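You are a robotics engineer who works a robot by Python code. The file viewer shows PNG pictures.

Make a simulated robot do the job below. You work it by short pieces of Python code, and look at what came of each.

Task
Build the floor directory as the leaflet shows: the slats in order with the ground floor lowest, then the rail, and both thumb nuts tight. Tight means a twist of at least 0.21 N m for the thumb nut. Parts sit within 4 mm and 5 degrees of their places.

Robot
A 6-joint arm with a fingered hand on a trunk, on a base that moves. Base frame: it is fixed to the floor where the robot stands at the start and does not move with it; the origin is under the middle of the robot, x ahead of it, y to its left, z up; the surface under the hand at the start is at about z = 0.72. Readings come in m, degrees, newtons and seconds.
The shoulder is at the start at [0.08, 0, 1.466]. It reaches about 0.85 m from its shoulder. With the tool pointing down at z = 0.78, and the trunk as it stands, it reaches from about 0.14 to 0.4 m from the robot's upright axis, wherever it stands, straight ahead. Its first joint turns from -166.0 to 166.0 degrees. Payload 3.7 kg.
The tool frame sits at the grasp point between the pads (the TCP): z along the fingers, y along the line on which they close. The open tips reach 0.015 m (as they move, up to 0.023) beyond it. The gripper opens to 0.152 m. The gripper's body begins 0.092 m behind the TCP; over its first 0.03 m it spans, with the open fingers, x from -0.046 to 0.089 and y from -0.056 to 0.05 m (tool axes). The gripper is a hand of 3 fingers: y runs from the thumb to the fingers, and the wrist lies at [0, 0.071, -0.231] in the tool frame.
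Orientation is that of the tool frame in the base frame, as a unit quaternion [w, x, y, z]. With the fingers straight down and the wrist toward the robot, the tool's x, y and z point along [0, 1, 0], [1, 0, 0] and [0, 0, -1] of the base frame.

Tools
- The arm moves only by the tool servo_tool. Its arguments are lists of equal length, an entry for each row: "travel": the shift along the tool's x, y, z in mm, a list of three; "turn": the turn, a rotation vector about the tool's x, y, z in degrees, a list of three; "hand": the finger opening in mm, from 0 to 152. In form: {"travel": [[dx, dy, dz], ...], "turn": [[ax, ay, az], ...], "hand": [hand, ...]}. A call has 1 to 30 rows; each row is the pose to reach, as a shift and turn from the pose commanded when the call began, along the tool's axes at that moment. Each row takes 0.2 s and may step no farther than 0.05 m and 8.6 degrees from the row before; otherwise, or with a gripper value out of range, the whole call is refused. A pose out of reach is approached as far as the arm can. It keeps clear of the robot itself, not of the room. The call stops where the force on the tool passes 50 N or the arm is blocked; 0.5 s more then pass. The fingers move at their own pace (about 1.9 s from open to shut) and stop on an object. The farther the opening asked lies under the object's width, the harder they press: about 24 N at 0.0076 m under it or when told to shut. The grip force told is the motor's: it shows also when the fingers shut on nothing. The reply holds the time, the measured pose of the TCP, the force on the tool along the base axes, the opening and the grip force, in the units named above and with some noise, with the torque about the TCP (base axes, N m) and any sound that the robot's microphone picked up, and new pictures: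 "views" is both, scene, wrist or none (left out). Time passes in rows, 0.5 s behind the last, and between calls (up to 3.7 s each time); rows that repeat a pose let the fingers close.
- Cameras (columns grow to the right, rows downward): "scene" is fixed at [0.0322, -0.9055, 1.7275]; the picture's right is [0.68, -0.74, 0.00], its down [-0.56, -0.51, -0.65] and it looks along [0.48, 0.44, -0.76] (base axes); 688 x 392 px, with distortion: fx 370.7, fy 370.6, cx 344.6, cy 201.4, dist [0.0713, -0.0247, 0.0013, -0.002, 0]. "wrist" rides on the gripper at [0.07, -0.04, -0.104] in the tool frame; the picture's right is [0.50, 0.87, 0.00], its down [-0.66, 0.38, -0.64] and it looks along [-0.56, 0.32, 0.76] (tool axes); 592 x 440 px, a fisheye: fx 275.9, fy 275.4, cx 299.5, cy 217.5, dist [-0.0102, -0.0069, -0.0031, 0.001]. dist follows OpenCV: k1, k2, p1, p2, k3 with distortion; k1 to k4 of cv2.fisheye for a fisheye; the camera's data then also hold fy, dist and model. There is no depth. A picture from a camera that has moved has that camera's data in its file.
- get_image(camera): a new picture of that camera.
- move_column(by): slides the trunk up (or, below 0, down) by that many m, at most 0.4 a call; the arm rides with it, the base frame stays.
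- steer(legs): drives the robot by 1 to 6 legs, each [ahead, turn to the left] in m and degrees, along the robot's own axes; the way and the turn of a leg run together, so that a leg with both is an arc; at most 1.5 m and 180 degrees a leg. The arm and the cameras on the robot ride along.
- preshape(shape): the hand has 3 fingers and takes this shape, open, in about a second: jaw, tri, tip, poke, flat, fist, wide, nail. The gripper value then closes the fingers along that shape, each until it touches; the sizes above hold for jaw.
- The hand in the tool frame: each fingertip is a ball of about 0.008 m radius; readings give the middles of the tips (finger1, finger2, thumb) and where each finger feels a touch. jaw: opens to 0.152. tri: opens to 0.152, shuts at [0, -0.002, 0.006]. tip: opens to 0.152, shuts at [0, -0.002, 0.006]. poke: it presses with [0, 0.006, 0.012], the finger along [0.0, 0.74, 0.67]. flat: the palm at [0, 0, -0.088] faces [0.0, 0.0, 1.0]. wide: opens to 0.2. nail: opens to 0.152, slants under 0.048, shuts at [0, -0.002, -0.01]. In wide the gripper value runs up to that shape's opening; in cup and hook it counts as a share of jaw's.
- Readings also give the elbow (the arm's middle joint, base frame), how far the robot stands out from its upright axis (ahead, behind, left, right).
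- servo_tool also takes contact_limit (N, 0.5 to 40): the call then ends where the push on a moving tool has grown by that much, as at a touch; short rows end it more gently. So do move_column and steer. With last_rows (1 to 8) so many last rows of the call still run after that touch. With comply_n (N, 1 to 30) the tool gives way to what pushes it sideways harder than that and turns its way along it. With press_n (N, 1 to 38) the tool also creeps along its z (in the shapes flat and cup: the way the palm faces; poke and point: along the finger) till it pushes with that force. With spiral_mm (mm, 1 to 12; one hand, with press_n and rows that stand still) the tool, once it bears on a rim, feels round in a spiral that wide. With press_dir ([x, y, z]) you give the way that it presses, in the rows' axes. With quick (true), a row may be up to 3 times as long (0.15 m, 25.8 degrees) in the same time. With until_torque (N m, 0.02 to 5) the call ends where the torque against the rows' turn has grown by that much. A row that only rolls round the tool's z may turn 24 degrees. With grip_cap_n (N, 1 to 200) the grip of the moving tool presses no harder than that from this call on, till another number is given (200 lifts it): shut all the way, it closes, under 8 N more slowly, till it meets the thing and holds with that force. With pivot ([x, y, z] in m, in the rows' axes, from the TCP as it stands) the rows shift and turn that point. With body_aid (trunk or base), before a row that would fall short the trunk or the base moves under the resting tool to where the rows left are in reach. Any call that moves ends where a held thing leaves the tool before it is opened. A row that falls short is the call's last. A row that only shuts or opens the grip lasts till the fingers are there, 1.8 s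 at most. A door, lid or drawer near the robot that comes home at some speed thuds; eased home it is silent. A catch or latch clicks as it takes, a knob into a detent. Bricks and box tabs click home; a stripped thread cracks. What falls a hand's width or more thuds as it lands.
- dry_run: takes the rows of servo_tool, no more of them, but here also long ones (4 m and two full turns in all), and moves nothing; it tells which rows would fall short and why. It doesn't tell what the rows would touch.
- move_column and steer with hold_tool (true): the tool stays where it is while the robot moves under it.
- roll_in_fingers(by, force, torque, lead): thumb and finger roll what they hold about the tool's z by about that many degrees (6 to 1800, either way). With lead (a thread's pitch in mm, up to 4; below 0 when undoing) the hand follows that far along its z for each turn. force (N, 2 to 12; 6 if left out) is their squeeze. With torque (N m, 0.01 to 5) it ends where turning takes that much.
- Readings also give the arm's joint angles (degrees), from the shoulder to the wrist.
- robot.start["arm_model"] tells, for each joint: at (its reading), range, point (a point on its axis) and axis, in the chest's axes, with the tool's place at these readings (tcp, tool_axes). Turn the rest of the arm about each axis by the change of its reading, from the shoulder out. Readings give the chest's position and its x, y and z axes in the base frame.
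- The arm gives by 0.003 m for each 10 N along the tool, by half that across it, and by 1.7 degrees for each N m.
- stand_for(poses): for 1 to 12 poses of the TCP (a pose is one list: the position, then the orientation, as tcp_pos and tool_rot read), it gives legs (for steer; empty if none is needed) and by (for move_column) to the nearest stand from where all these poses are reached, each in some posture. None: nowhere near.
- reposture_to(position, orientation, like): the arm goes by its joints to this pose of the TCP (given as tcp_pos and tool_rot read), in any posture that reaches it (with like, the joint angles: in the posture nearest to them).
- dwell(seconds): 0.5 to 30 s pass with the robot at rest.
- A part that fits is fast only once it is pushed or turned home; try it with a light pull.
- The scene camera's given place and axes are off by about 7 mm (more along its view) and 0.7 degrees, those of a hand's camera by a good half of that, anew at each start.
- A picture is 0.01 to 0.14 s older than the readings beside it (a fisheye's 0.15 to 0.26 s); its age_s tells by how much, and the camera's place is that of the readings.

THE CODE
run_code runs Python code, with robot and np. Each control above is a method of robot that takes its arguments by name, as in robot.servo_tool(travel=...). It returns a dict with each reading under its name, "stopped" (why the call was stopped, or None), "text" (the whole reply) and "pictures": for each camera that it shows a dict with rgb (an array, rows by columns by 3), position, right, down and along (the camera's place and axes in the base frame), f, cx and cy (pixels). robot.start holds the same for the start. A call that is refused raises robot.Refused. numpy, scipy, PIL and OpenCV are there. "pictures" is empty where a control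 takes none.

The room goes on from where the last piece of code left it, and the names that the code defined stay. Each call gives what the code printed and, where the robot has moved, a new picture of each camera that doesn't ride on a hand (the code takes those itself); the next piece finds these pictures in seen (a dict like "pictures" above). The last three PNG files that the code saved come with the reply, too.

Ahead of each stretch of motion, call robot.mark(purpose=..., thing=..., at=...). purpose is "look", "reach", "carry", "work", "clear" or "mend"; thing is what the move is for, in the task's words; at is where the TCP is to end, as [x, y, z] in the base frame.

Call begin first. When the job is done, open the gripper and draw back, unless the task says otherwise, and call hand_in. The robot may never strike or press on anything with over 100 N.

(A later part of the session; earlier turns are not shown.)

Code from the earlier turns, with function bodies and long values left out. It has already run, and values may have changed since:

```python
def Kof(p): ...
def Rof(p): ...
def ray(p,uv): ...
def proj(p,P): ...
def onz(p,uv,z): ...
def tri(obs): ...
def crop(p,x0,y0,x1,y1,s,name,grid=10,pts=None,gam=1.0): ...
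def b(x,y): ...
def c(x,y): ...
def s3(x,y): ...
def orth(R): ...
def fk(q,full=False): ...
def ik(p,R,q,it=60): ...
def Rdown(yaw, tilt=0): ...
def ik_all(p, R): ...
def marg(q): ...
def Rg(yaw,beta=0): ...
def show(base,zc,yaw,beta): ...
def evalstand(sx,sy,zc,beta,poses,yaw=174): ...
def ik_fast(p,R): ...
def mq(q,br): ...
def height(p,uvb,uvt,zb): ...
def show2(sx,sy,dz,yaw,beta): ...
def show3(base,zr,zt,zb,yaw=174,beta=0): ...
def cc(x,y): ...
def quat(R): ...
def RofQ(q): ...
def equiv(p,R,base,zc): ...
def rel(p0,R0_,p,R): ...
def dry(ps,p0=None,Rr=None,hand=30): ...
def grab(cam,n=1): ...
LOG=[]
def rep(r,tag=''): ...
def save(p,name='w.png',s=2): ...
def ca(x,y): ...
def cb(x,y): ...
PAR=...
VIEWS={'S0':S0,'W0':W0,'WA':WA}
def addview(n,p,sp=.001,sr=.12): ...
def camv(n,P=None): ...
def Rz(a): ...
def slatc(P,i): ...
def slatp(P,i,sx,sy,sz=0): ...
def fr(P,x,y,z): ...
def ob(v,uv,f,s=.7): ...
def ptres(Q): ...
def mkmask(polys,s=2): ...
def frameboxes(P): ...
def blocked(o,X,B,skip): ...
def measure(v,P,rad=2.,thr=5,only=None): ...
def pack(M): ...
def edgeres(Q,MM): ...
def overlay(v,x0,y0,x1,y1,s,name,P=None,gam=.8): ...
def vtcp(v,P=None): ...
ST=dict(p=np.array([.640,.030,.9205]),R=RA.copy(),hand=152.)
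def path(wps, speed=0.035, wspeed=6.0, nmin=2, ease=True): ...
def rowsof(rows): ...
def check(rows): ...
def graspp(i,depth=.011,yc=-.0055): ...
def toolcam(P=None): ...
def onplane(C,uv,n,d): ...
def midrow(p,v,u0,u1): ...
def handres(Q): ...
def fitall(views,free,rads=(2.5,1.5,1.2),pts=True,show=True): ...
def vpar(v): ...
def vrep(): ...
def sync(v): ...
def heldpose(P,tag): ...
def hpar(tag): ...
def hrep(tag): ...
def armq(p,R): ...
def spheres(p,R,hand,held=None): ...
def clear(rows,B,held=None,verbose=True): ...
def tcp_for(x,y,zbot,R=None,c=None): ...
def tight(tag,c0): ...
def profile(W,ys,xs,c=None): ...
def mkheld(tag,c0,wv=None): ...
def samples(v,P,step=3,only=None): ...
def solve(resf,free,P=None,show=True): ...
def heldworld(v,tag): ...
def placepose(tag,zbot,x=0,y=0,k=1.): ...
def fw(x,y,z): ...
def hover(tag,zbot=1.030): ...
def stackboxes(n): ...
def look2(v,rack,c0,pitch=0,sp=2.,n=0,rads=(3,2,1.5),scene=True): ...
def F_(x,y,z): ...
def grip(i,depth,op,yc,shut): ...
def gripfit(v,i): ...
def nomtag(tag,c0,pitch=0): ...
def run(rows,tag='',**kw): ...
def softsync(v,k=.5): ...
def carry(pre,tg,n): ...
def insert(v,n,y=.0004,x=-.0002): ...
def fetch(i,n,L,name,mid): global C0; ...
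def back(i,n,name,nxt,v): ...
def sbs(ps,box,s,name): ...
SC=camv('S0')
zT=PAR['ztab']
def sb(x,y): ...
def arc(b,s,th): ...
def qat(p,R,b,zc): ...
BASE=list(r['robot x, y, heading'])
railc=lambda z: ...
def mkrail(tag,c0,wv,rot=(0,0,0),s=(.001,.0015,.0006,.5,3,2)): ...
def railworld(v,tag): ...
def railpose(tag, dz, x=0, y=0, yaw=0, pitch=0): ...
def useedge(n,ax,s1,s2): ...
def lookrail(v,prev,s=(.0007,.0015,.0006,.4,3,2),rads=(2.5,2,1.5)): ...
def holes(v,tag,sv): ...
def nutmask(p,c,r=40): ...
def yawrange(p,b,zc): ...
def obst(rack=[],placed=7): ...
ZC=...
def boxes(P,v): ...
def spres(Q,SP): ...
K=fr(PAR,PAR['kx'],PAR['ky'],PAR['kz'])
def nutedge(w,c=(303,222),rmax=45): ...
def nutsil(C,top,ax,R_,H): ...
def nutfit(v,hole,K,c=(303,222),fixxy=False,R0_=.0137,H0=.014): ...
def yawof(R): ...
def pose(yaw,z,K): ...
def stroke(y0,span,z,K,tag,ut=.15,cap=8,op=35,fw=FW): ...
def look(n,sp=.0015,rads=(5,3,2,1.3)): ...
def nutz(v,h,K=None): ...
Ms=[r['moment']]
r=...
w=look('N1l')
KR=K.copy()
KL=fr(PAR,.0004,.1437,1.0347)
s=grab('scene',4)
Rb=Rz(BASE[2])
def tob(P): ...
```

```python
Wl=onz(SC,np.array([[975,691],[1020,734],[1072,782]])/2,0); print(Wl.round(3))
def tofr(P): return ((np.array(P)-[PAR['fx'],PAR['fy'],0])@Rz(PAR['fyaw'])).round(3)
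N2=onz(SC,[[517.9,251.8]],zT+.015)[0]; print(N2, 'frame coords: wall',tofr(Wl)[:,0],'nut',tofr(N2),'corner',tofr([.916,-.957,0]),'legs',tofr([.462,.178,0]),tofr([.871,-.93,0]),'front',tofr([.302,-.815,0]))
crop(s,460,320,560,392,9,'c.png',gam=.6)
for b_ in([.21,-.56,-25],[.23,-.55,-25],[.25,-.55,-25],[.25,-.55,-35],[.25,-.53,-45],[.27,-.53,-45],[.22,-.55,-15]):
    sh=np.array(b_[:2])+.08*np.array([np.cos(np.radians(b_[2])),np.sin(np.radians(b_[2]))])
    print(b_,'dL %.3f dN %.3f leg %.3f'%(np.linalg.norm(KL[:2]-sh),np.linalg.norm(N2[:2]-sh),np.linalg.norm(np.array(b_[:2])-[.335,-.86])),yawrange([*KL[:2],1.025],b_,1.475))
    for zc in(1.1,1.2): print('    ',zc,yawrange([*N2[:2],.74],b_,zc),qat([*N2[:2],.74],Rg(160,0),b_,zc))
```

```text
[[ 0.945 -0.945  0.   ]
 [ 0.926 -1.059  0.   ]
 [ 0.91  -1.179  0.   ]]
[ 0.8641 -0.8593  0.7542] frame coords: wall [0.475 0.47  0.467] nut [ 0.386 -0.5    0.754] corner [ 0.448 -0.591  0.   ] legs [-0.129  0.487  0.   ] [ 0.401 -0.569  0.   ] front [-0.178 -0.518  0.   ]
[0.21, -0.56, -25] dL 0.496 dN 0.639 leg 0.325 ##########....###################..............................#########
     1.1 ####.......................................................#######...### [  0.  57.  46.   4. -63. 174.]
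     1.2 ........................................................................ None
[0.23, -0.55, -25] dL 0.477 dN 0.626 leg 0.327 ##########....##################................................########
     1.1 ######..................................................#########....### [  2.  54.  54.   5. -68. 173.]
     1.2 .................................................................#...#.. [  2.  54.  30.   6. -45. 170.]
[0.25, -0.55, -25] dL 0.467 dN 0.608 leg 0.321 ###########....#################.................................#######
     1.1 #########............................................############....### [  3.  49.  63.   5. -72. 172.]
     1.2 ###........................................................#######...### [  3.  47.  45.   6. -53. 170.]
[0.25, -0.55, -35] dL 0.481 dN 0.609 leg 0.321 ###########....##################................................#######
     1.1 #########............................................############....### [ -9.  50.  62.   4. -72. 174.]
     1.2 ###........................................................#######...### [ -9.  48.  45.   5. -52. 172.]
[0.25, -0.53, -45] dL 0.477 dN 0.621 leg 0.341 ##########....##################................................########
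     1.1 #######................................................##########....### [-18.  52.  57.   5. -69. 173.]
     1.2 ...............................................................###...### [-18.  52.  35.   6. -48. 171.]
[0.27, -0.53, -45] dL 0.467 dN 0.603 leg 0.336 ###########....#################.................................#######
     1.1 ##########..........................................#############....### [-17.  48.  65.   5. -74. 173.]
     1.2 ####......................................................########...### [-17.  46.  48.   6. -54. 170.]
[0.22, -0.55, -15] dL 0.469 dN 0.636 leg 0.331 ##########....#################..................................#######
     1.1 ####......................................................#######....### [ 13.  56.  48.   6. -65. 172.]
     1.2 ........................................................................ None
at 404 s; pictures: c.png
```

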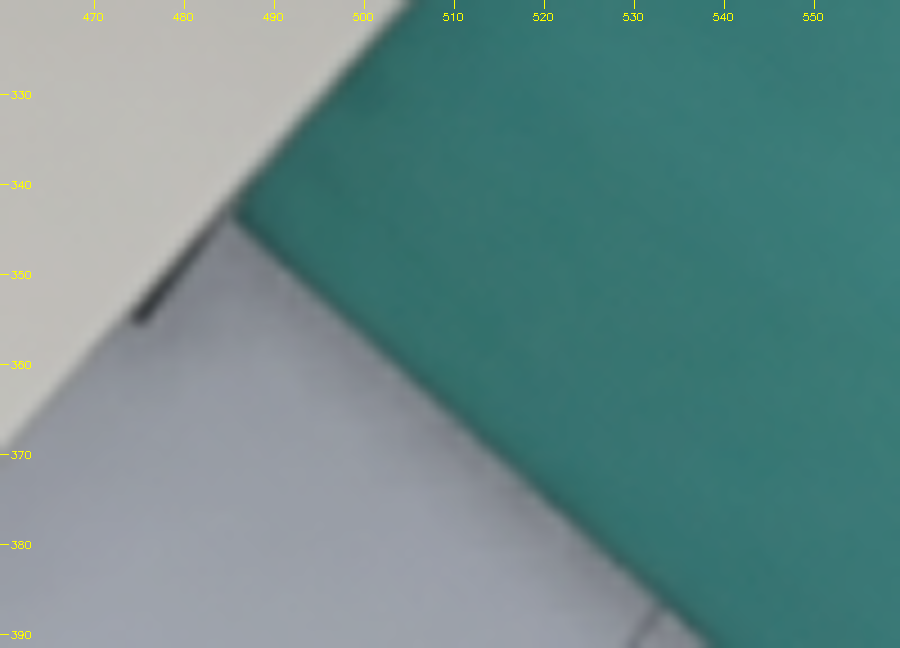

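```python
TC=toolcam()
def onx(C,uv,x): d=ray(C,uv); t=(x-C['position'][0])/d[:,0]; return C['position']+d*t[:,None]
for x in(-.009,0,.009): print(x,onx(TC,np.array([[211,400],[205,470],[213,700],[267,395]])/2,x).round(4).tolist())
save(VIEWS['N1'],'w.png')
for t,l in LOG[-45:]:
    if 'fingertips' in l and l.get('shape')=='nail' and ('stroke' not in t): print(t,l['tcp_pos'],l['gripper_width'],l['fingertips'],l.get('ft_force'),l.get('stopped'))
```

```text
-0.009 [[-0.009, -0.082, -0.0351], [-0.009, -0.0746, -0.05], [-0.009, -0.0574, -0.0858], [-0.009, -0.0726, -0.0276]]
0 [[0.0, -0.0777, -0.0428], [0.0, -0.0712, -0.0561], [0.0, -0.0559, -0.0879], [0.0, -0.0694, -0.0362]]
0.009 [[0.009, -0.0734, -0.0505], [0.009, -0.0677, -0.0621], [0.009, -0.0544, -0.0899], [0.009, -0.0662, -0.0447]]
column up [0.5245, -0.5876, 1.0646] 0.0237 [[0.016, 0.0087, -0.0107], [-0.0171, 0.0093, -0.0101], [-0.0005, -0.0205, -0.0099]] [-1.0, -1.1, 0.5] None
over studR [0.5211, -0.4614, 1.0599] 0.024 [[0.0158, 0.0096, -0.0106], [-0.0162, 0.0082, -0.0118], [0.0002, -0.0196, -0.0095]] [0.0, -0.4, 0.1] None
down to stud [0.5178, -0.4625, 1.0403] 0.0243 [[0.0158, 0.0096, -0.0106], [-0.0162, 0.0082, -0.0118], [0.0002, -0.0196, -0.0095]] [0.2, -0.2, -0.9] None
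set nut1 [0.5216, -0.462, 1.0342] 0.0242 [[0.0158, 0.0096, -0.0106], [-0.0162, 0.0082, -0.0118], [0.0002, -0.0197, -0.0114]] [1.0, 0.3, 1.9] stopped in row 8: the force on the tool changed by as much as was asked; the commanded pose now lies on the row's line, as far along as the tool got
settle nut1 [0.5191, -0.4615, 1.0326] 0.0245 [[0.0158, 0.0096, -0.0106], [-0.0162, 0.0082, -0.0118], [0.0002, -0.0197, -0.0114]] [-0.7, -0.2, 0.9] None
roll nut1 a [0.5194, -0.4604, 1.0274] 0.0332 [[0.022, 0.0129, -0.0099], [-0.0218, 0.0133, -0.0098], [-0.0001, -0.025, -0.0101]] [0.2, 0.7, -0.1] None
back [0.5211, -0.4604, 1.0265] 0.0333 [[0.022, 0.0129, -0.0099], [-0.0218, 0.0133, -0.0098], [-0.0001, -0.025, -0.0101]] [0.1, 0.5, 0.3] None
tighten1b [0.5203, -0.4619, 1.0249] 0.0348 [[0.0217, 0.0127, -0.0102], [-0.0233, 0.0137, -0.0101], [0.0, -0.025, -0.0102]] [0.0, 0.1, 0.0] None
tighten1 [0.5195, -0.4636, 1.0245] 0.0212 [[0.0141, 0.0079, -0.0111], [-0.017, 0.0101, -0.0108], [-0.0002, -0.0179, -0.0118]] [1.0, -2.6, -0.9] stopped in row 17: the torque grew by the amount asked; the commanded pose is now the measured one
tighten1+ [0.5191, -0.4637, 1.0246] 0.0211 [[0.0141, 0.0079, -0.0111], [-0.017, 0.0101, -0.0108], [-0.0002, -0.0179, -0.0118]] [-2.7, -1.6, -0.2] stopped in row 5: the torque grew by the amount asked; the commanded pose is now the measured one
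at 404 s; pictures: w.png
```

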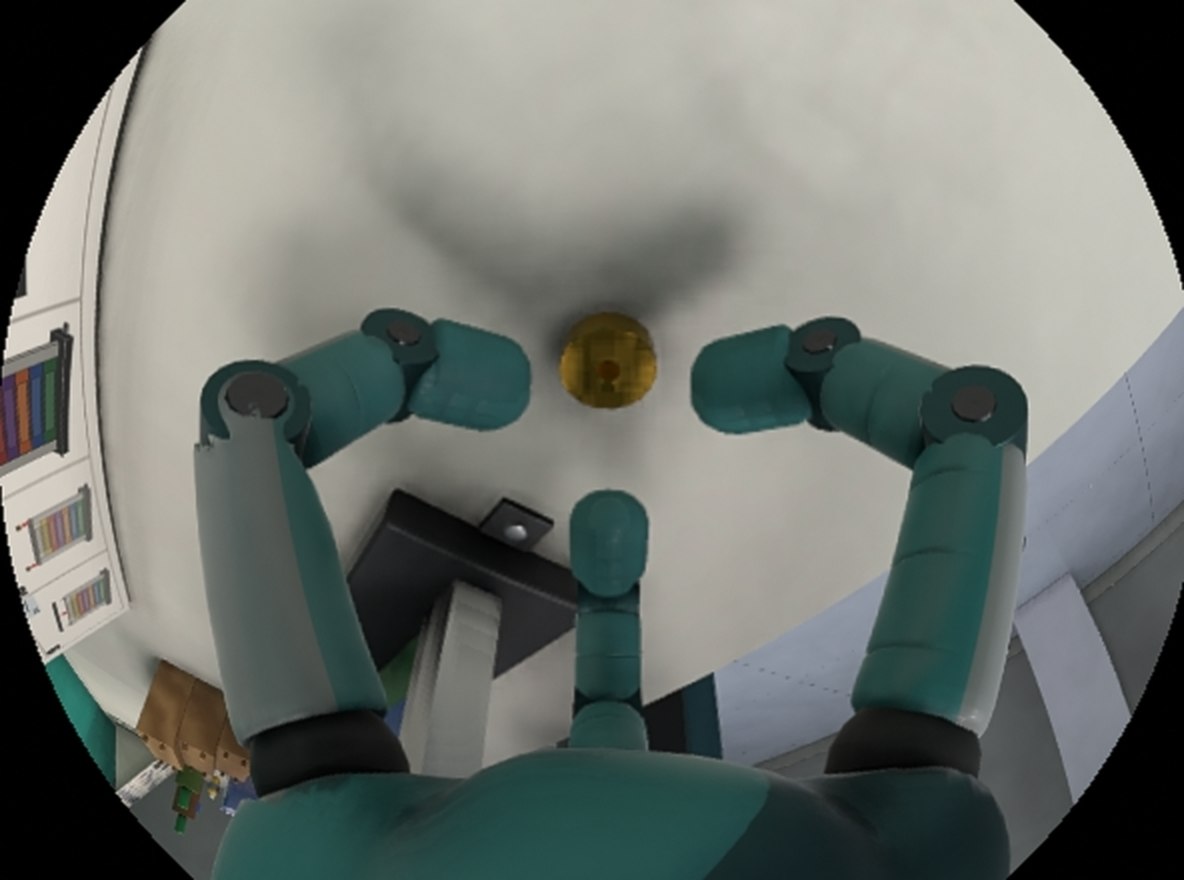

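```python
legs=[[0.24,-15],[0.235,41]]
b1=arc(BASE,legs[0][0],legs[0][1]*1.04); S2=arc(b1,legs[1][0],legs[1][1]*1.04); print(np.round(b1,3),np.round(S2,3))
sh=np.array(S2[:2])+.08*np.array([np.cos(np.radians(S2[2])),np.sin(np.radians(S2[2]))])
print('dL %.3f dN %.3f leg %.3f'%(np.linalg.norm(KL[:2]-sh),np.linalg.norm(N2[:2]-sh),np.linalg.norm(np.array(S2[:2])-[.346,-.85])))
print(yawrange([*KL[:2],1.025],S2,1.475))
for y in(-130,-135,-140,180,145,140,135): print(y,qat([*KL[:2],1.025],Rg(y,0),S2,1.475))
for zc in(1.08,1.12,1.16):
    print(zc,[ (y,qat([*N2[:2],.74],Rg(y,0),S2,zc)) for y in(115,125,135)])
def tr(p,R,bf,bt):
    T=Rz(bt[2]-bf[2]); return T@(np.array(p)-[bf[0],bf[1],0])+[bt[0],bt[1],0],T@R
H2=np.array([N2[0]-.05,N2[1]+.02,.80+.37]); RH2=Rg(128,0)
H1,RH1=tr(H2,RH2,S2,BASE); print('H1',H1,yawof(RH1))
qe,_=armq(H1,RH1); pS=np.array([.52,-.475,1.10]); qs,_=armq(pS,Rg(175,0)); print(qs.round(0),qe.round(0))
Rb=Rz(BASE[2]); ch=np.array([BASE[0],BASE[1],ZC])
for u in np.linspace(0,1,11):
    p,R=fk(qs+(qe-qs)*u); p=Rb@p+ch; R=Rb@R; print(p.round(3),R[:,2].round(2),'cam',(p+R@[.07,-.04,-.104]).round(2))
for bb in [arc(BASE,legs[0][0]*u,legs[0][1]*1.04*u) for u in(.5,1)]+[arc(b1,legs[1][0]*u,legs[1][1]*1.04*u) for u in(.25,.5,.75,1)]:
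    cc=[tofr(Rz(bb[2])@[x,.125,0]+[bb[0],bb[1],0])[0] for x in(-.09,-.27)]
    print(np.round(bb,3),'hand',tr(H1,RH1,BASE,bb)[0].round(3),'column to table edge',(-.178-np.array(cc)).round(3))
```

```text
[  0.16   -0.322 -90.4  ] [  0.242  -0.536 -47.76 ]
dL 0.491 dN 0.627 leg 0.330
##########....###################..............................#########
-130 [-108.   24.   91.   -7.  -76. -171.]
-135 [-108.   24.   91.  -10.  -76. -165.]
-140 [-109.   24.   90.  -14.  -77. -160.]
180 [-114.   30.   81.  -36.  -91. -121.]
145 [-114.   38.   66.  -41. -108.  -90.]
140 [-114.   39.   63.  -41. -110.  -86.]
135 [-114.   41.   61.  -40. -112.  -81.]
1.08 [(115, array([ -27.,   60.,   45.,  -28.,  -76., -135.])), (125, array([ -26.,   58.,   50.,  -22.,  -74., -146.])), (135, array([ -25.,   56.,   53.,  -15.,  -72., -158.]))]
1.12 [(115, array([ -27.,   59.,   38.,  -29.,  -69., -131.])), (125, array([ -26.,   56.,   44.,  -23.,  -67., -144.])), (135, array([ -25.,   54.,   48.,  -16.,  -65., -156.]))]
1.16 [(115, array([ -27.,   62.,   23.,  -32.,  -58., -124.])), (125, array([ -26.,   57.,   34.,  -25.,  -58., -139.])), (135, array([ -25.,   54.,   39.,  -17.,  -57., -153.]))]
H1 [ 0.5011 -0.6147  1.17  ] 101.0
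[-29.  30.   0.  98.  25. -96. 149.] [ -26.   49.    0.   78.  -19.  -91. -156.]
[ 0.52  -0.475  1.1  ] [ 0.  0. -1.] cam [ 0.55 -0.55  1.2 ]
[ 0.519 -0.545  1.114] [-0.02 -0.37 -0.93] cam [ 0.58 -0.56  1.23]
[ 0.533 -0.603  1.146] [ 0.08 -0.66 -0.74] cam [ 0.6  -0.55  1.25]
[ 0.559 -0.641  1.184] [ 0.26 -0.81 -0.52] cam [ 0.61 -0.54  1.25]
[ 0.592 -0.653  1.216] [ 0.49 -0.8  -0.34] cam [ 0.61 -0.52  1.24]
[ 0.622 -0.646  1.233] [ 0.71 -0.65 -0.27] cam [ 0.59 -0.52  1.22]
[ 0.639 -0.626  1.231] [ 0.84 -0.42 -0.33] cam [ 0.56 -0.53  1.21]
[ 0.636 -0.605  1.213] [ 0.84 -0.18 -0.51] cam [ 0.52 -0.55  1.2 ]
[ 0.608 -0.592  1.188] [ 0.67 -0.01 -0.74] cam [ 0.48 -0.59  1.21]
[ 0.56  -0.595  1.17 ] [ 0.37  0.05 -0.93] cam [ 0.45 -0.63  1.24]
[ 0.501 -0.615  1.17 ] [ 0.  0. -1.] cam [ 0.44 -0.67  1.27]
[  0.152  -0.202 -82.6  ] hand [ 0.449 -0.778  1.17 ] column to table edge [0.116 0.159]
[  0.16   -0.322 -90.4  ] hand [ 0.376 -0.933  1.17 ] column to table edge [0.081 0.099]
[  0.165  -0.38  -79.74 ] hand [ 0.49  -0.941  1.17 ] column to table edge [0.09  0.142]
[  0.18   -0.437 -69.08 ] hand [ 0.604 -0.927  1.17 ] column to table edge [0.093 0.175]
[  0.206  -0.49  -58.42 ] hand [ 0.713 -0.893  1.17 ] column to table edge [0.087 0.198]
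[  0.242  -0.536 -47.76 ] hand [ 0.814 -0.839  1.17 ] column to table edge [0.075 0.21 ]
at 404 s; pictures: none, as the robot has not moved
```

```python
sync('N1l'); ST['hand']=0
robot.mark(purpose='clear',thing='first thumb nut',at=[0.52,-0.475,1.10])
p0=ST['p'].copy(); Rc=ST['R']
rows=[(p0,Rc,38)]+[(p0+[0,dy,dz],Rc,38) for dy,dz in((0,.008),(0,.026),(-.004,.052),(-.011,.076))]
r=run(rows,'off nut1',grip_cap_n=200); print(r.get('sound'))
w=grab('wrist',3); save(w,'w.png')
for y in(-135,135):
    p,R=tr([*KL[:2],1.025],Rg(y,0),S2,BASE); print(robot.stand_for(poses=[list(p)+list(quat(R))])['text'])
p,R=tr([*N2[:2],.74],Rg(128,0),S2,BASE); print(robot.stand_for(poses=[list(p)+list(quat(R))])['text'])
```

```text
off nut1 | stop: None | t 406.4 tcp [0.5173, -0.4734, 1.0988] q [0.0, -0.671, 0.741, 0.001] F [0.2, -0.9, -0.4] M [-0.01, 0.0, 0.0] w 0.0381 g 0.0 J [-28.5, 29.9, 0.0, 99.4, 24.7, -96.2, 149.7]
None
legs: []
by: 0.0
legs: [[0.0, -18.4], [-0.2372, 0.0], [0.0, 18.4]]
by: 0.0
legs: [[0.15, 0.0]]
by: -0.3
at 406 s; pictures: scene, w.png
```

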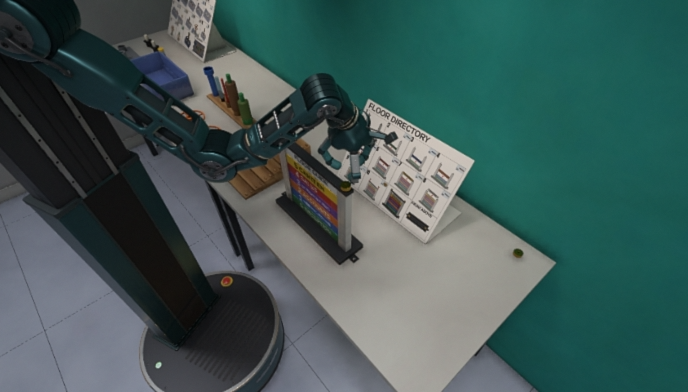

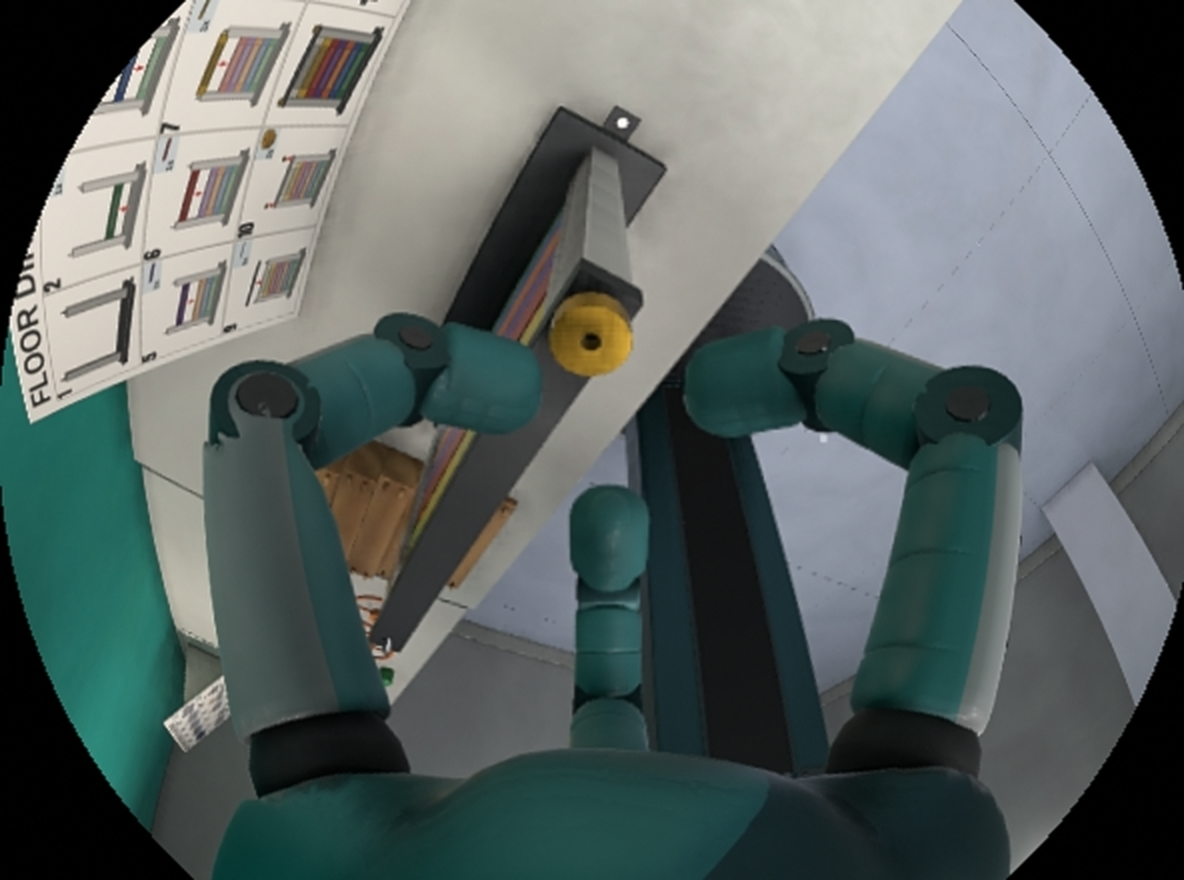

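```python
for S in (S2,[.242,-.536,-35],[.242,-.536,-25]):
    print(S)
    for y in(-135,-160,180,160,150,140,135):
        p,R=tr([*KL[:2],1.025],Rg(y,0),S,BASE)
        t=robot.stand_for(poses=[list(p)+list(quat(R))])
        print('  ',y,t['legs'],t['by'],'|',robot.dry_run(**rowsof([(p,R,38)]))['text'].split('\n')[0][:260])
for zc in(1.10,1.14):
    p,R=tr([*N2[:2],.74+ZC-zc],Rg(128,0),S2,BASE); t=robot.stand_for(poses=[list(p)+list(quat(R))]); print(zc,t['legs'],t['by'],robot.dry_run(**rowsof([(p,R,38)]))['text'].split('\n')[0][:300])
```

```text
[np.float64(0.24160258698306472), np.float64(-0.5364447590914463), -47.760000000000005]
   -135 [] 0.0 | would fall short: row 1 (row 1: joint 6 at its end (1 is at the shoulder); short by 0.266 m and 11.0 degrees; another posture of the arm reaches the last pose; with body_aid the robot looks for a place from which the rows are in reach)
   -160 [] 0.0 | would fall short: row 1 (row 1: joint 6 at its end (1 is at the shoulder); short by 0.36 m and 1.0 degrees; another posture of the arm reaches the last pose; with body_aid the robot looks for a place from which the rows are in reach)
   180 [] -0.1 | would fall short: row 1 (row 1: joint 6 at its end (1 is at the shoulder); short by 0.404 m and 16.0 degrees; another posture of the arm reaches the last pose; with body_aid the robot looks for a place from which the rows are in reach)
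   160 [[0.0, -90.0], [-0.075, 0.0], [0.0, 90.0]] 0.0 | would fall short: row 1 (row 1: joint 6 at its end (1 is at the shoulder); short by 0.432 m and 32.0 degrees; another posture of the arm reaches the last pose; with body_aid the robot looks for a place from which the rows are in reach)
   150 [[0.0, -45.0], [-0.1061, 0.0], [0.0, 45.0]] 0.0 | would fall short: row 1 (row 1: joint 6 at its end (1 is at the shoulder); short by 0.446 m and 40.0 degrees; another posture of the arm reaches the last pose; with body_aid the robot looks for a place from which the rows are in reach)
   140 [[0.0, -45.0], [-0.1061, 0.0], [0.0, 30.0]] 0.0 | would fall short: row 1 (row 1: joint 6 at its end (1 is at the shoulder); short by 0.456 m and 49.0 degrees; another posture of the arm reaches the last pose; with body_aid the robot looks for a place from which the rows are in reach)
   135 [[0.0, -18.4], [-0.2372, 0.0], [0.0, 18.4]] 0.0 | would fall short: row 1 (row 1: joint 6 at its end (1 is at the shoulder); short by 0.461 m and 53.0 degrees; another posture of the arm reaches the last pose; with body_aid the robot looks for a place from which the rows are in reach)
[0.242, -0.536, -35]
   -135 [] 0.0 | would fall short: row 1 (row 1: joint 6 at its end (1 is at the shoulder); short by 0.214 m and 4.0 degrees; another posture of the arm reaches the last pose; with body_aid the robot looks for a place from which the rows are in reach)
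   -160 [] 0.0 | would fall short: row 1 (row 1: joint 6 at its end (1 is at the shoulder); short by 0.299 m and 10.0 degrees; another posture of the arm reaches the last pose; with body_aid the robot looks for a place from which the rows are in reach)
   180 [] 0.0 | would fall short: row 1 (row 1: joint 6 at its end (1 is at the shoulder); short by 0.336 m and 25.0 degrees; another posture of the arm reaches the last pose; with body_aid the robot looks for a place from which the rows are in reach)
   160 [[0.0, -90.0], [-0.075, 0.0], [0.0, 90.0]] 0.0 | would fall short: row 1 (row 1: joint 6 at its end (1 is at the shoulder); short by 0.363 m and 41.0 degrees; another posture of the arm reaches the last pose; with body_aid the robot looks for a place from which the rows are in reach)
   150 [[0.0, -45.0], [-0.1061, 0.0], [0.0, 45.0]] 0.0 | would fall short: row 1 (row 1: joint 6 at its end (1 is at the shoulder); short by 0.374 m and 50.0 degrees; another posture of the arm reaches the last pose; with body_aid the robot looks for a place from which the rows are in reach)
   140 [[0.0, -45.0], [-0.1061, 0.0], [0.0, 30.0]] 0.0 | would fall short: row 1 (row 1: joint 6 at its end (1 is at the shoulder); short by 0.382 m and 59.0 degrees; another posture of the arm reaches the last pose; with body_aid the robot looks for a place from which the rows are in reach)
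   135 [[0.0, -18.4], [-0.2372, 0.0], [0.0, 18.4]] 0.0 | would fall short: row 1 (row 1: joint 6 at its end (1 is at the shoulder); short by 0.385 m and 64.0 degrees; no clear posture reaches the last pose from here; it does with the base -0.1 m ahead and 0.0 to the left; it does with the tool turned by [15.0, 1.0, 
[0.242, -0.536, -25]
   -135 [] 0.0 | would fall short: row 1 (row 1: joint 6 at its end (1 is at the shoulder); short by 0.173 m and 0.0 degrees; another posture of the arm reaches the last pose; with body_aid the robot looks for a place from which the rows are in reach)
   -160 [] 0.0 | would fall short: row 1 (row 1: joint 6 at its end (1 is at the shoulder); short by 0.25 m and 16.0 degrees; another posture of the arm reaches the last pose; with body_aid the robot looks for a place from which the rows are in reach)
   180 [] 0.0 | would fall short: row 1 (row 1: joint 6 at its end (1 is at the shoulder); short by 0.284 m and 32.0 degrees; another posture of the arm reaches the last pose; with body_aid the robot looks for a place from which the rows are in reach)
   160 [[0.0, -90.0], [-0.075, 0.0], [0.0, 90.0]] 0.0 | would fall short: row 1 (row 1: joint 6 at its end (1 is at the shoulder); short by 0.304 m and 49.0 degrees; another posture of the arm reaches the last pose; with body_aid the robot looks for a place from which the rows are in reach)
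   150 [[0.0, -45.0], [-0.1061, 0.0], [0.0, 45.0]] 0.0 | would fall short: row 1 (row 1: joint 6 at its end (1 is at the shoulder); short by 0.313 m and 58.0 degrees; another posture of the arm reaches the last pose; with body_aid the robot looks for a place from which the rows are in reach)
   140 [[0.0, -45.0], [-0.1061, 0.0], [0.0, 45.0]] 0.0 | would fall short: row 1 (row 1: joint 6 at its end (1 is at the shoulder); short by 0.32 m and 67.0 degrees; no clear posture reaches the last pose from here; it does with the base -0.1 m ahead and 0.0 to the left; it does with the tool turned by [15.0, 0.0, 0
   135 [[0.0, -26.6], [-0.1677, 0.0], [0.0, 41.6]] 0.0 | would fall short: row 1 (row 1: joint 6 at its end (1 is at the shoulder); short by 0.323 m and 72.0 degrees; no clear posture reaches the last pose from here; it does with the base -0.1 m ahead and 0.0 to the left; it does with the tool turned by [10.0, -12.0
1.1 [[0.0, 45.0], [0.1061, 0.0], [0.0, -45.0]] 0.0 would fall short: row 1 (row 1: joint 6 at its end (1 is at the shoulder); short by 0.097 m and 41.0 degrees; another posture of the arm reaches the last pose; with body_aid the robot looks for a place from which the rows are in reach)
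1.14 [[0.15, 0.0]] 0.0 would fall short: row 1 (row 1: joint 6 at its end (1 is at the shoulder); short by 0.098 m and 40.0 degrees; another posture of the arm reaches the last pose; with body_aid the robot looks for a place from which the rows are in reach)
at 406 s; pictures: scene
```

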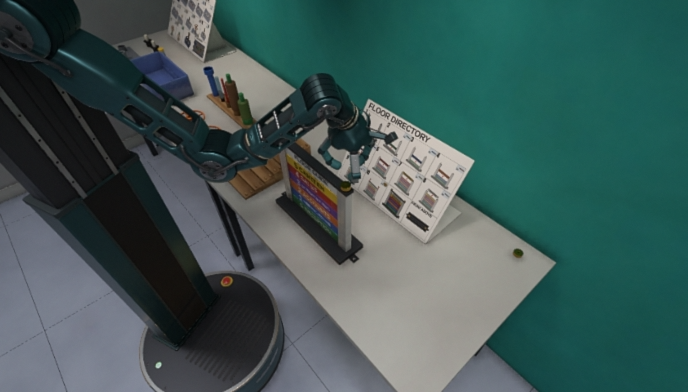

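```python
robot.mark(purpose='reach',thing='second thumb nut',at=[round(float(N2[0]),3),round(float(N2[1]),3),0.74])
r=robot.reposture_to(position=[float(x) for x in H1],orientation=[float(x) for x in quat(RH1)],like=[float(x) for x in qe]); rep(r,'swing'); print(r['text'])
ST.update(p=H1.copy(),R=RH1.copy())
# dry runs of what follows, carried over to the present stand
rows=[(*tr([*N2[:2],.74+ZC-1.11],Rg(128,0),S2,BASE),38)]; check(rows)
rows=[(*tr(p,Rg(y,0),S2,BASE),38) for p,y in (([.72,-.75,1.12],140),([.62,-.5,1.10],180),([*KL[:2],1.06],-138),([*KL[:2],1.025],-135),([*KL[:2],1.025],-160),([*KL[:2],1.025],180),([*KL[:2],1.025],160),([*KL[:2],1.025],145),([*KL[:2],1.025],140),([*KL[:2],1.025],135))]; check(rows)
```

```text
swing | stop: None | t 412.7 tcp [0.5012, -0.6153, 1.1693] q [0.0, -0.097, 0.995, -0.001] F [0.4, -0.9, -0.6] M [0.01, 0.0, -0.01] w 0.0375 g 0.0 J [-25.6, 48.6, 0.0, 78.4, -18.8, -90.8, -156.5]
clock: 412.7
tcp_pos: [0.5012, -0.6153, 1.1693]
tool_rot: [0.0, -0.097, 0.995, -0.001]
ft_force: [0.4, -0.9, -0.6]
moment: [0.01, 0.0, -0.01]
gripper_width: 0.0375
finger_force: 0.0
shape: nail
fingertips: [[0.0249, 0.0139, -0.0098], [-0.0241, 0.0146, -0.0091], [-0.0001, -0.0273, -0.0099]]
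joint angles: [-25.6, 48.6, 0.0, 78.4, -18.8, -90.8, -156.5]
elbow: [0.3382, -0.3725, 1.2719]
trunk travel left (down, up): [-0.831, 0.009]
robot x, y, heading: [0.1288, -0.0847, -74.8]
stands out: [0.69, 0.268, 0.304, 0.304]
chest position: [0.1317, -0.0829, 1.4699]
chest axes: [[0.2664, -0.9639, 0.0], [0.9639, 0.2664, -0.0001], [0.0001, 0.0, 1.0]]
dry: 1 every row is in reach
dry: 10 every row is in reach
at 413 s; pictures: scene
```

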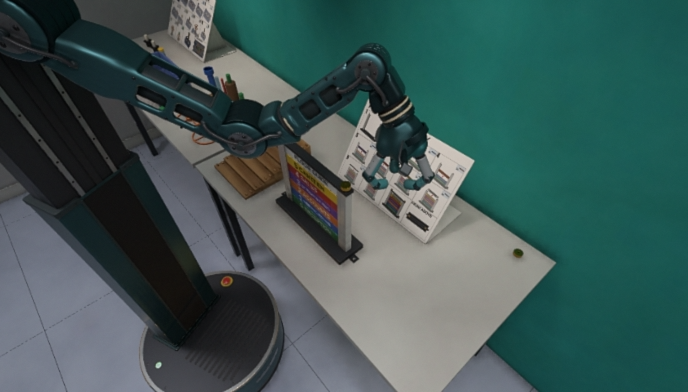

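```python
w=grab('wrist',4); addview('D0',w,.0012,.15); C=camv('D0'); D0=w
pts=np.array([[.346,-.85,z] for z in np.linspace(0,.7,8)]+[[S2[0]+.285*np.cos(a),S2[1]+.285*np.sin(a),.2] for a in np.linspace(0,6.28,30)]+[list(N2)]+[list(fr(PAR,.47,y,0)) for y in np.linspace(-1.2,-.5,8)])
uv=proj(C,pts); crop(w,0,0,592,440,2,'w.png',grid=40,pts=uv)
crop(VIEWS['N1a'],0,0,592,440,2,'w2.png',grid=40,pts=proj(camv('N1a'),pts))
```

```text
at 413 s; pictures: w.png, w2.png
```

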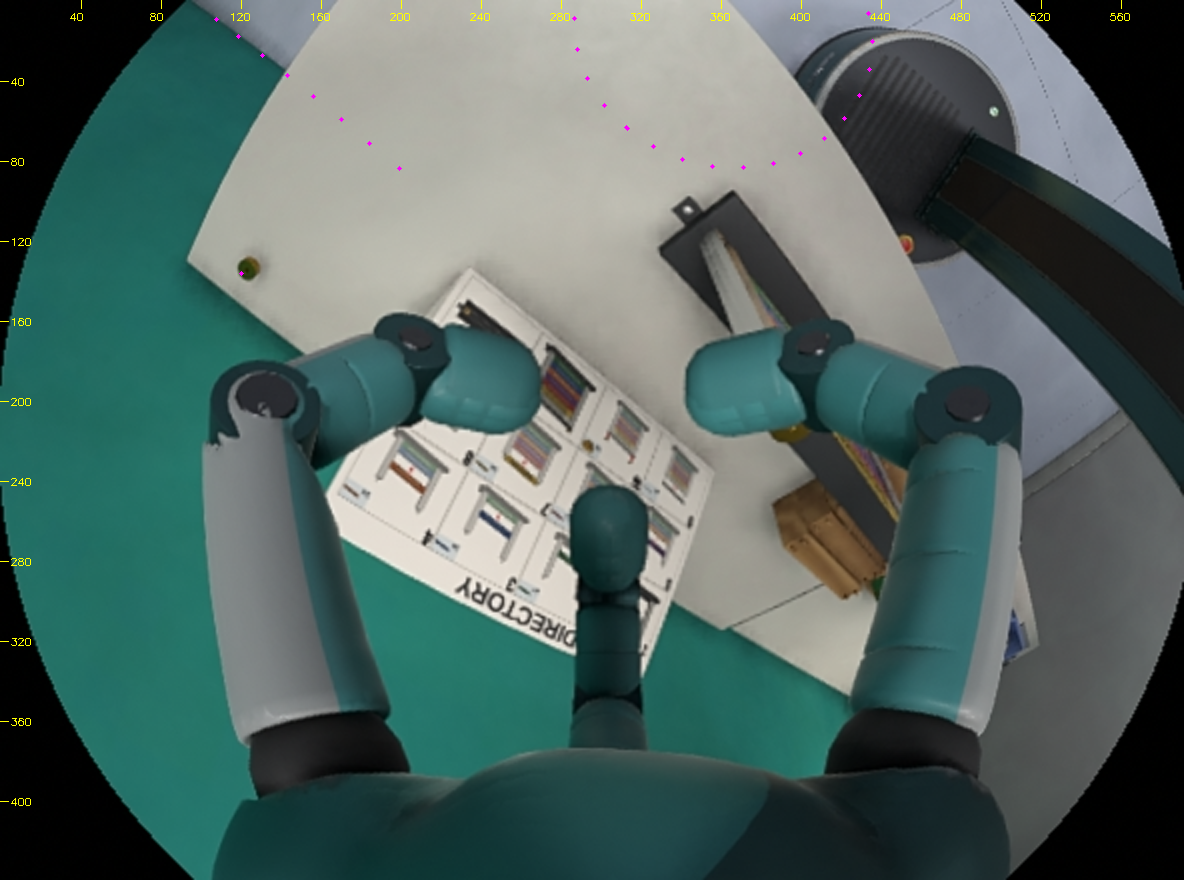

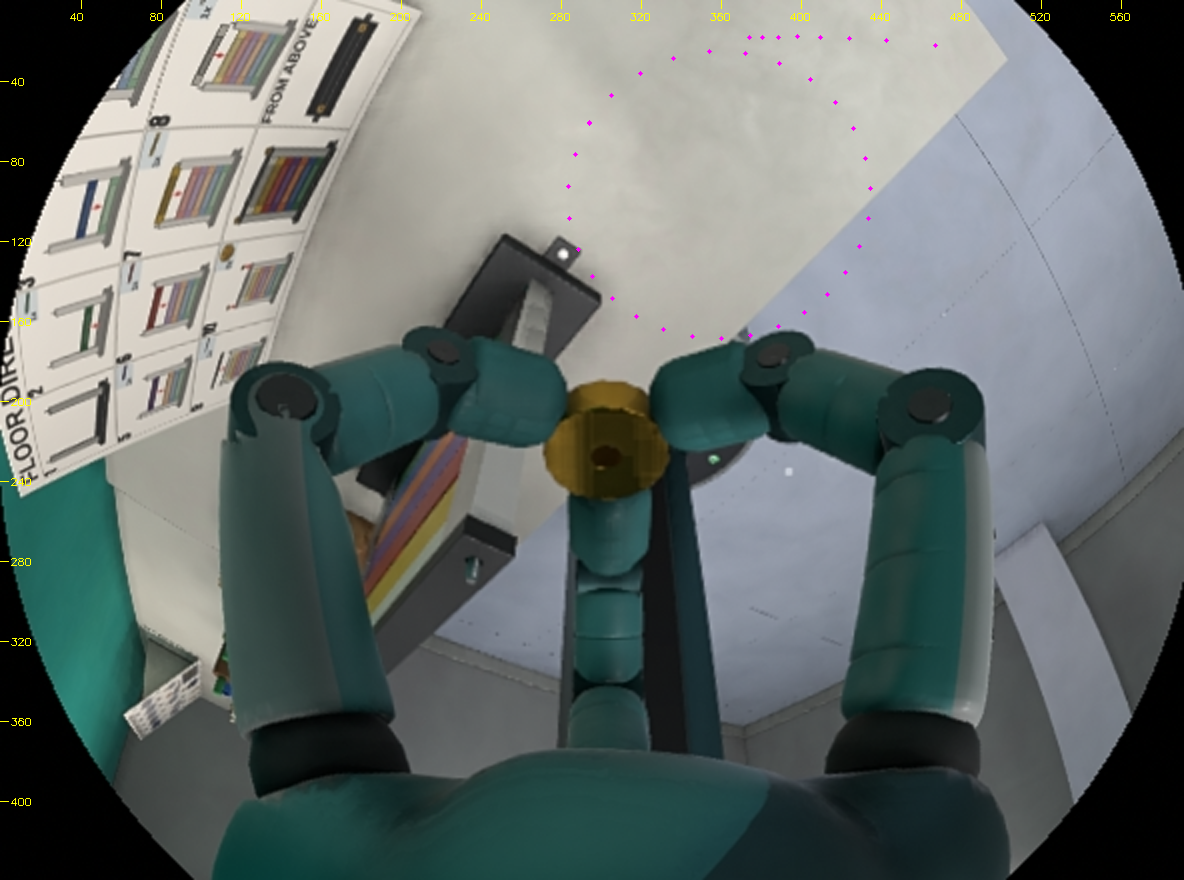

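```python
B0=list(BASE)
r=robot.steer(legs=[[0.238,-15],[0.232,41]]); rep(r,'drive2'); print(r['text'])
BASE=list(r['robot x, y, heading']); ST['p'],ST['R']=tr(ST['p'],ST['R'],B0,BASE); print(ST['p'],yawof(ST['R']))
w=grab('wrist',4); addview('D1',w,.0012,.15); save(w,'w.png')
```

```text
drive2 | stop: None | t 416.5 tcp [0.8038, -0.8601, 1.1702] q [0.0, -0.311, 0.95, -0.001] F [-0.7, 0.8, 0.7] M [-0.03, -0.01, 0.02] w 0.0375 g 0.2 J [-25.6, 48.6, 0.0, 78.4, -18.8, -90.8, -156.4]
clock: 416.5
tcp_pos: [0.8038, -0.8601, 1.1702]
tool_rot: [0.0, -0.311, 0.95, -0.001]
ft_force: [-0.7, 0.8, 0.7]
moment: [-0.03, -0.01, 0.02]
gripper_width: 0.0375
finger_force: 0.2
shape: nail
fingertips: [[0.0249, 0.0139, -0.0098], [-0.0241, 0.0146, -0.0091], [-0.0001, -0.0273, -0.0099]]
joint angles: [-25.6, 48.6, 0.0, 78.4, -18.8, -90.8, -156.4]
elbow: [0.5498, -0.7106, 1.2707]
trunk travel left (down, up): [-0.831, 0.009]
robot x, y, heading: [0.2404, -0.5386, -49.2]
stands out: [0.689, 0.268, 0.304, 0.304]
chest position: [0.2425, -0.5366, 1.4708]
chest axes: [[0.651, -0.7591, 0.0014], [0.7591, 0.651, 0.0002], [-0.0011, 0.0009, 1.0]]
[ 0.8051 -0.8558  1.17  ] 126.5
at 417 s; pictures: scene, w.png
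```

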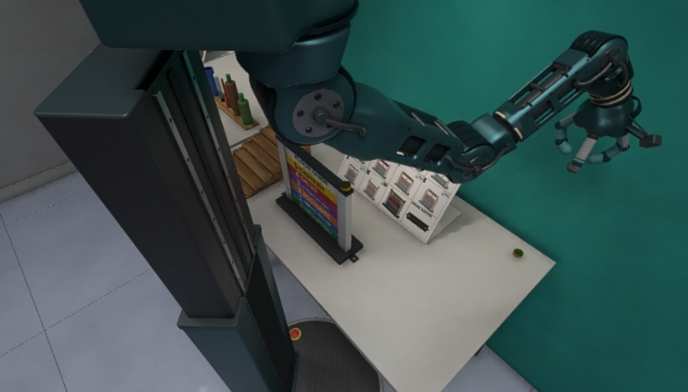

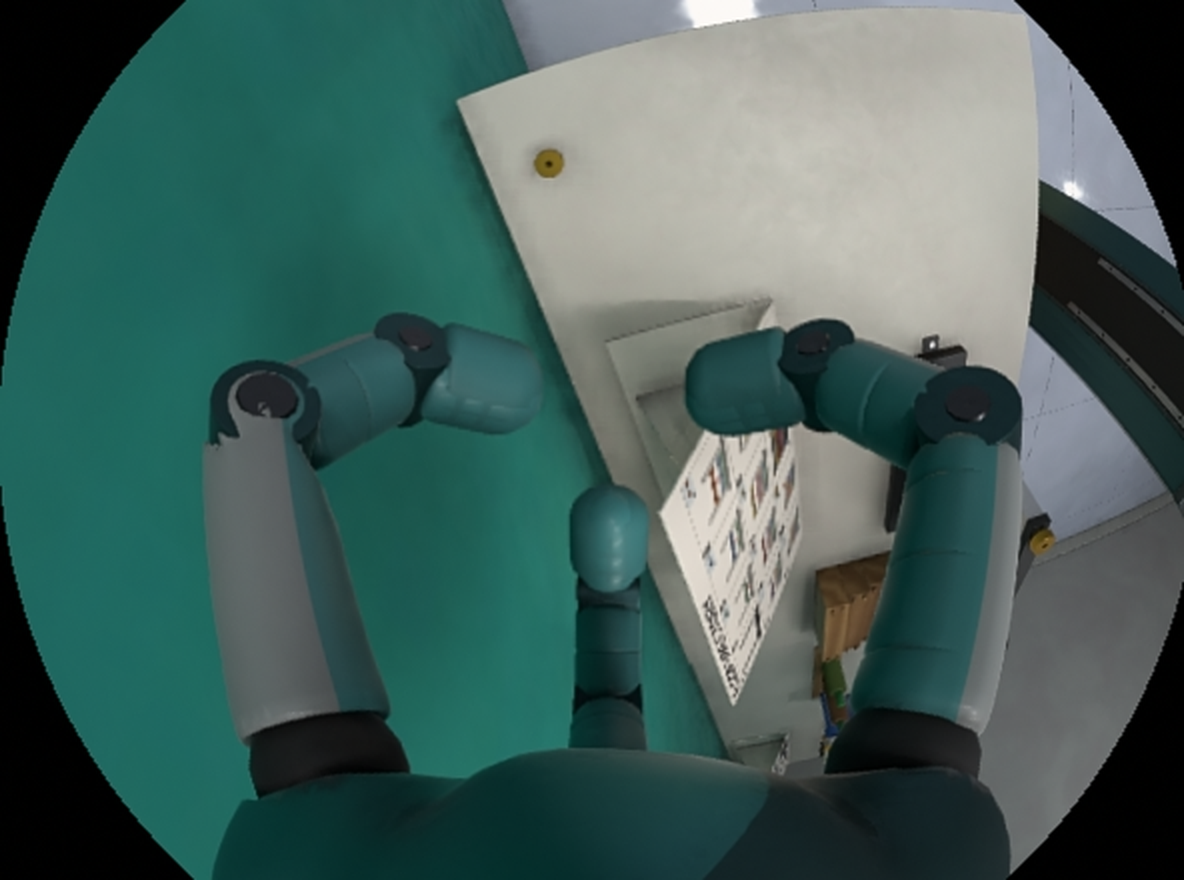

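```python
C=camv('D1'); w=VIEWS['D1']
print('nut2',onz(C,[[274.5,81.5]],zT+.015),'nut1',onz(C,[[521.5,271]],1.039),proj(C,[[*KR[:2],1.039]]),'corner',onz(C,[[229,50.5]],zT),'tab',onz(C,[[466,172]],zT+.003),onz(camv('N1l'),[[316.3,61]],zT+.003))
print('wall',tofr(onz(C,[[251,1],[263.5,35]],0)))
print('leaf',onz(C,[[385,149],[303.5,171]],zT), tri([(C,(330.5,256.5)),(SC,(474,160.5))]),tri([(C,(366.5,351)),(SC,(368.5,99))]))
_obst2=obst
def obst(rack=[],placed=7):
    B=_obst2(rack,placed); B['wall']=(fr(PAR,.57,0,1.),Rz(PAR['fyaw']),np.array([.1,2,1.])); B['nut1']=(np.array([*KR[:2],1.031]),np.eye(3),np.array([.014,.014,.008])); return B
zc0=ZC; pk=ST['p'].copy()
for dz in(0,.12,.24,.36):
    ZC=zc0-dz; ST['p']=pk-[0,0,dz]; clear([(ST['p'],ST['R'],38)],obst())
ZC=zc0; ST['p']=pk
```

```text
nut2 [[ 0.8617 -0.8588  0.7542]] nut1 [[ 0.5175 -0.4645  1.039 ]] [[520.1981 272.0167]] corner [[ 0.914  -0.9539  0.7392]] tab [[ 0.5104 -0.4978  0.7422]] [[ 0.5148 -0.5006  0.7422]]
wall [[ 0.471 -0.773  0.   ]
 [ 0.474 -0.598  0.   ]]
leaf [[ 0.7053 -0.6305  0.7392]
 [ 0.8943 -0.6458  0.7392]] (array([ 0.8519, -0.6468,  1.0085]), [array([ 0.2, -0.7]), array([ 0. , -0.4])]) (array([ 0.8896, -0.2324,  1.0056]), [array([-0.2,  0.4]), array([-0. ,  0.4])])
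[ 0.805 -0.856  1.17 ] clr 88 ('palm', 'wall') [ -26.   49.   78.  -19.  -91. -156.]
[ 0.805 -0.856  1.05 ] clr 88 ('palm', 'wall') [ -26.   49.   78.  -19.  -91. -156.]
[ 0.805 -0.856  0.93 ] clr 85 ('fore', 'leaf') [ -26.   49.   78.  -19.  -91. -156.]
[ 0.805 -0.856  0.81 ] clr 56 ('finger', 'table') [ -26.   49.   78.  -19.  -91. -156.]
at 417 s; pictures: none, as the robot has not moved
```

```python
r=robot.move_column(by=-0.355); rep(r,'column down'); print(r['chest position'],r['robot x, y, heading'],r['chest axes'])
ST['p']=ST['p']+[0,0,-.355]; ZC=r['chest position'][2]; print(ST['p'])
w=grab('wrist',6); addview('D2',w,.0012,.15); save(w,'w.png'); print(vtcp('D2'))
m=nutmask(w,(240,150),120); ys,xs=np.nonzero(m); print(xs.mean(),ys.mean())
crop(w,int(xs.mean())-40,int(ys.mean())-40,int(xs.mean())+40,int(ys.mean())+40,10,'c.png',gam=.7)
```

```text
column down | stop: None | t 421.2 tcp [0.804, -0.8625, 0.8161] q [0.0, -0.311, 0.95, -0.001] F [0.3, 0.0, 0.1] M [-0.03, -0.02, 0.01] w 0.0375 g 0.0 J [-25.5, 48.7, 0.0, 78.4, -18.8, -90.9, -156.5]
[0.2439, -0.5379, 1.1164] [0.2405, -0.5387, -49.2] [[0.651, -0.7591, -0.0001], [0.7591, 0.651, -0.0001], [0.0001, 0.0, 1.0]]
[ 0.8051 -0.8558  0.815 ]
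(array([ 0.8053, -0.8633,  0.8168]), array([[-0.8076, -0.5897,  0.0023],
       [-0.5897,  0.8076, -0.0026],
       [-0.0003, -0.0034, -1.    ]]))
code125:4: RuntimeWarning: Mean of empty slice.
  m=nutmask(w,(240,150),120); ys,xs=np.nonzero(m); print(xs.mean(),ys.mean())
numpy/_core/_methods.py:144: RuntimeWarning: invalid value encountered in scalar divide
  ret = ret.dtype.type(ret / rcount)
nan nan
code125:5: RuntimeWarning: Mean of empty slice.
  crop(w,int(xs.mean())-40,int(ys.mean())-40,int(xs.mean())+40,int(ys.mean())+40,10,'c.png',gam=.7)
Traceback (most recent call last):
  File "code125", line 5, in <module>
    crop(w,int(xs.mean())-40,int(ys.mean())-40,int(xs.mean())+40,int(ys.mean())+40,10,'c.png',gam=.7)
           ~~~^^^^^^^^^^^
ValueError: cannot convert float NaN to integer
at 421 s; pictures: scene, w.png
```

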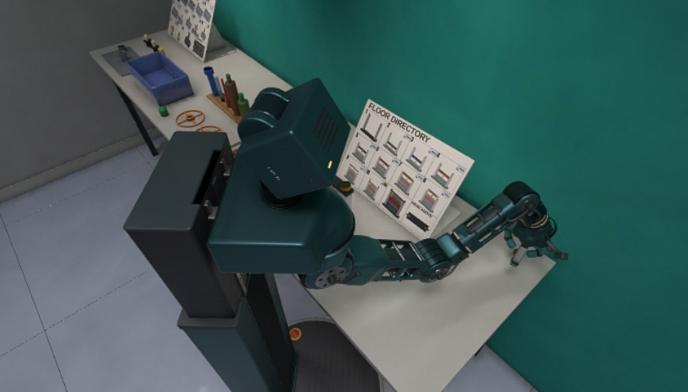

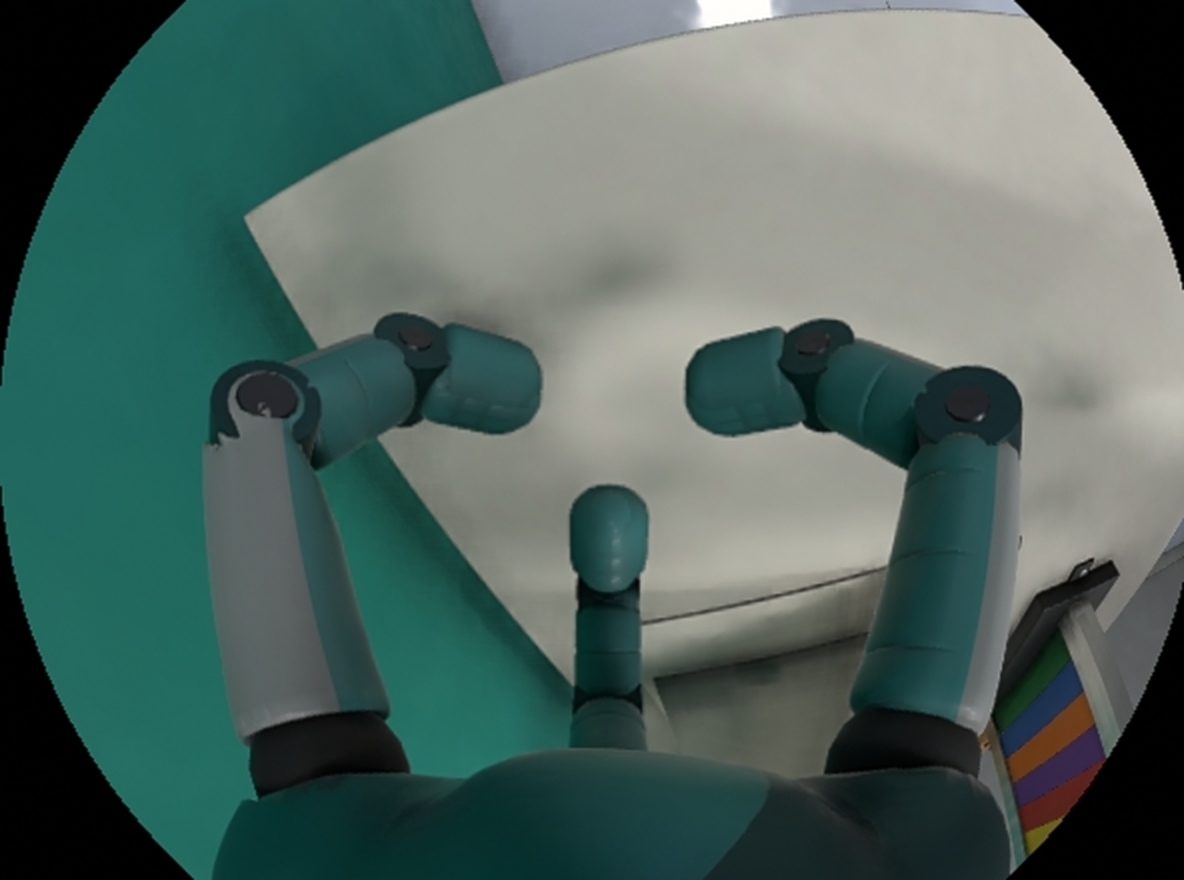

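```python
N2=np.array([.8625,-.8590,zT+.015]); print(proj(camv('D2'),[N2]))
sync('D2'); ST['p']=(ST['p']+np.array(r['tcp_pos']))/2; Rn2=Rg(128,0)
tgt=np.array([N2[0],N2[1],.775])-Rn2@[0,-.001,0]
rows=path([(tgt+[-.012,0,.016],Rn2,38),(tgt,Rn2,38)],speed=.02)
cl=clear(rows,obst()); check(rows)
if cl.min()>.01 and 205<proj(camv('D2'),[N2])[0][0]<265:
    r=run(rows,'over nut2'); robot.dwell(seconds=.5)
    w=grab('wrist',6); addview('D3',w,.0012,.15); save(w,'w.png'); print(vtcp('D3'))
    crop(w,255,140,355,240,9,'c.png',gam=.7,pts=proj(camv('D3'),[N2]))
```

```text
[[234.6875 185.0686]]
[ 0.81  -0.862  0.815] clr 61 ('finger', 'table') [ -26.   50.   75.  -19.  -89. -156.]
[ 0.824 -0.86   0.809] clr 55 ('finger', 'table') [ -27.   52.   70.  -19.  -86. -154.]
[ 0.838 -0.859  0.801] clr 46 ('finger', 'table') [ -27.   53.   65.  -19.  -82. -153.]
[ 0.85  -0.858  0.791] clr 37 ('finger', 'table') [ -28.   55.   59.  -19.  -79. -152.]
[ 0.859 -0.858  0.78 ] clr 25 ('finger', 'table') [ -28.   56.   54.  -20.  -75. -150.]
[ 0.862 -0.858  0.775] clr 21 ('finger', 'table') [ -28.   57.   51.  -20.  -73. -149.]
dry: 6 every row is in reach
over nut2 | stop: None | t 423.0 tcp [0.8605, -0.8578, 0.7728] q [-0.002, -0.326, 0.945, 0.001] F [-0.2, -0.8, -0.3] M [-0.03, 0.0, 0.02] w 0.0375 g 0.0 J [-28.1, 55.7, 0.0, 53.0, -19.9, -74.1, -150.0]
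(array([ 0.862 , -0.8587,  0.7734]), array([[-0.7862, -0.618 , -0.0032],
       [-0.618 ,  0.7862, -0.0008],
       [ 0.0031,  0.0013, -1.    ]]))
at 423 s; pictures: scene, w.png, c.png
```

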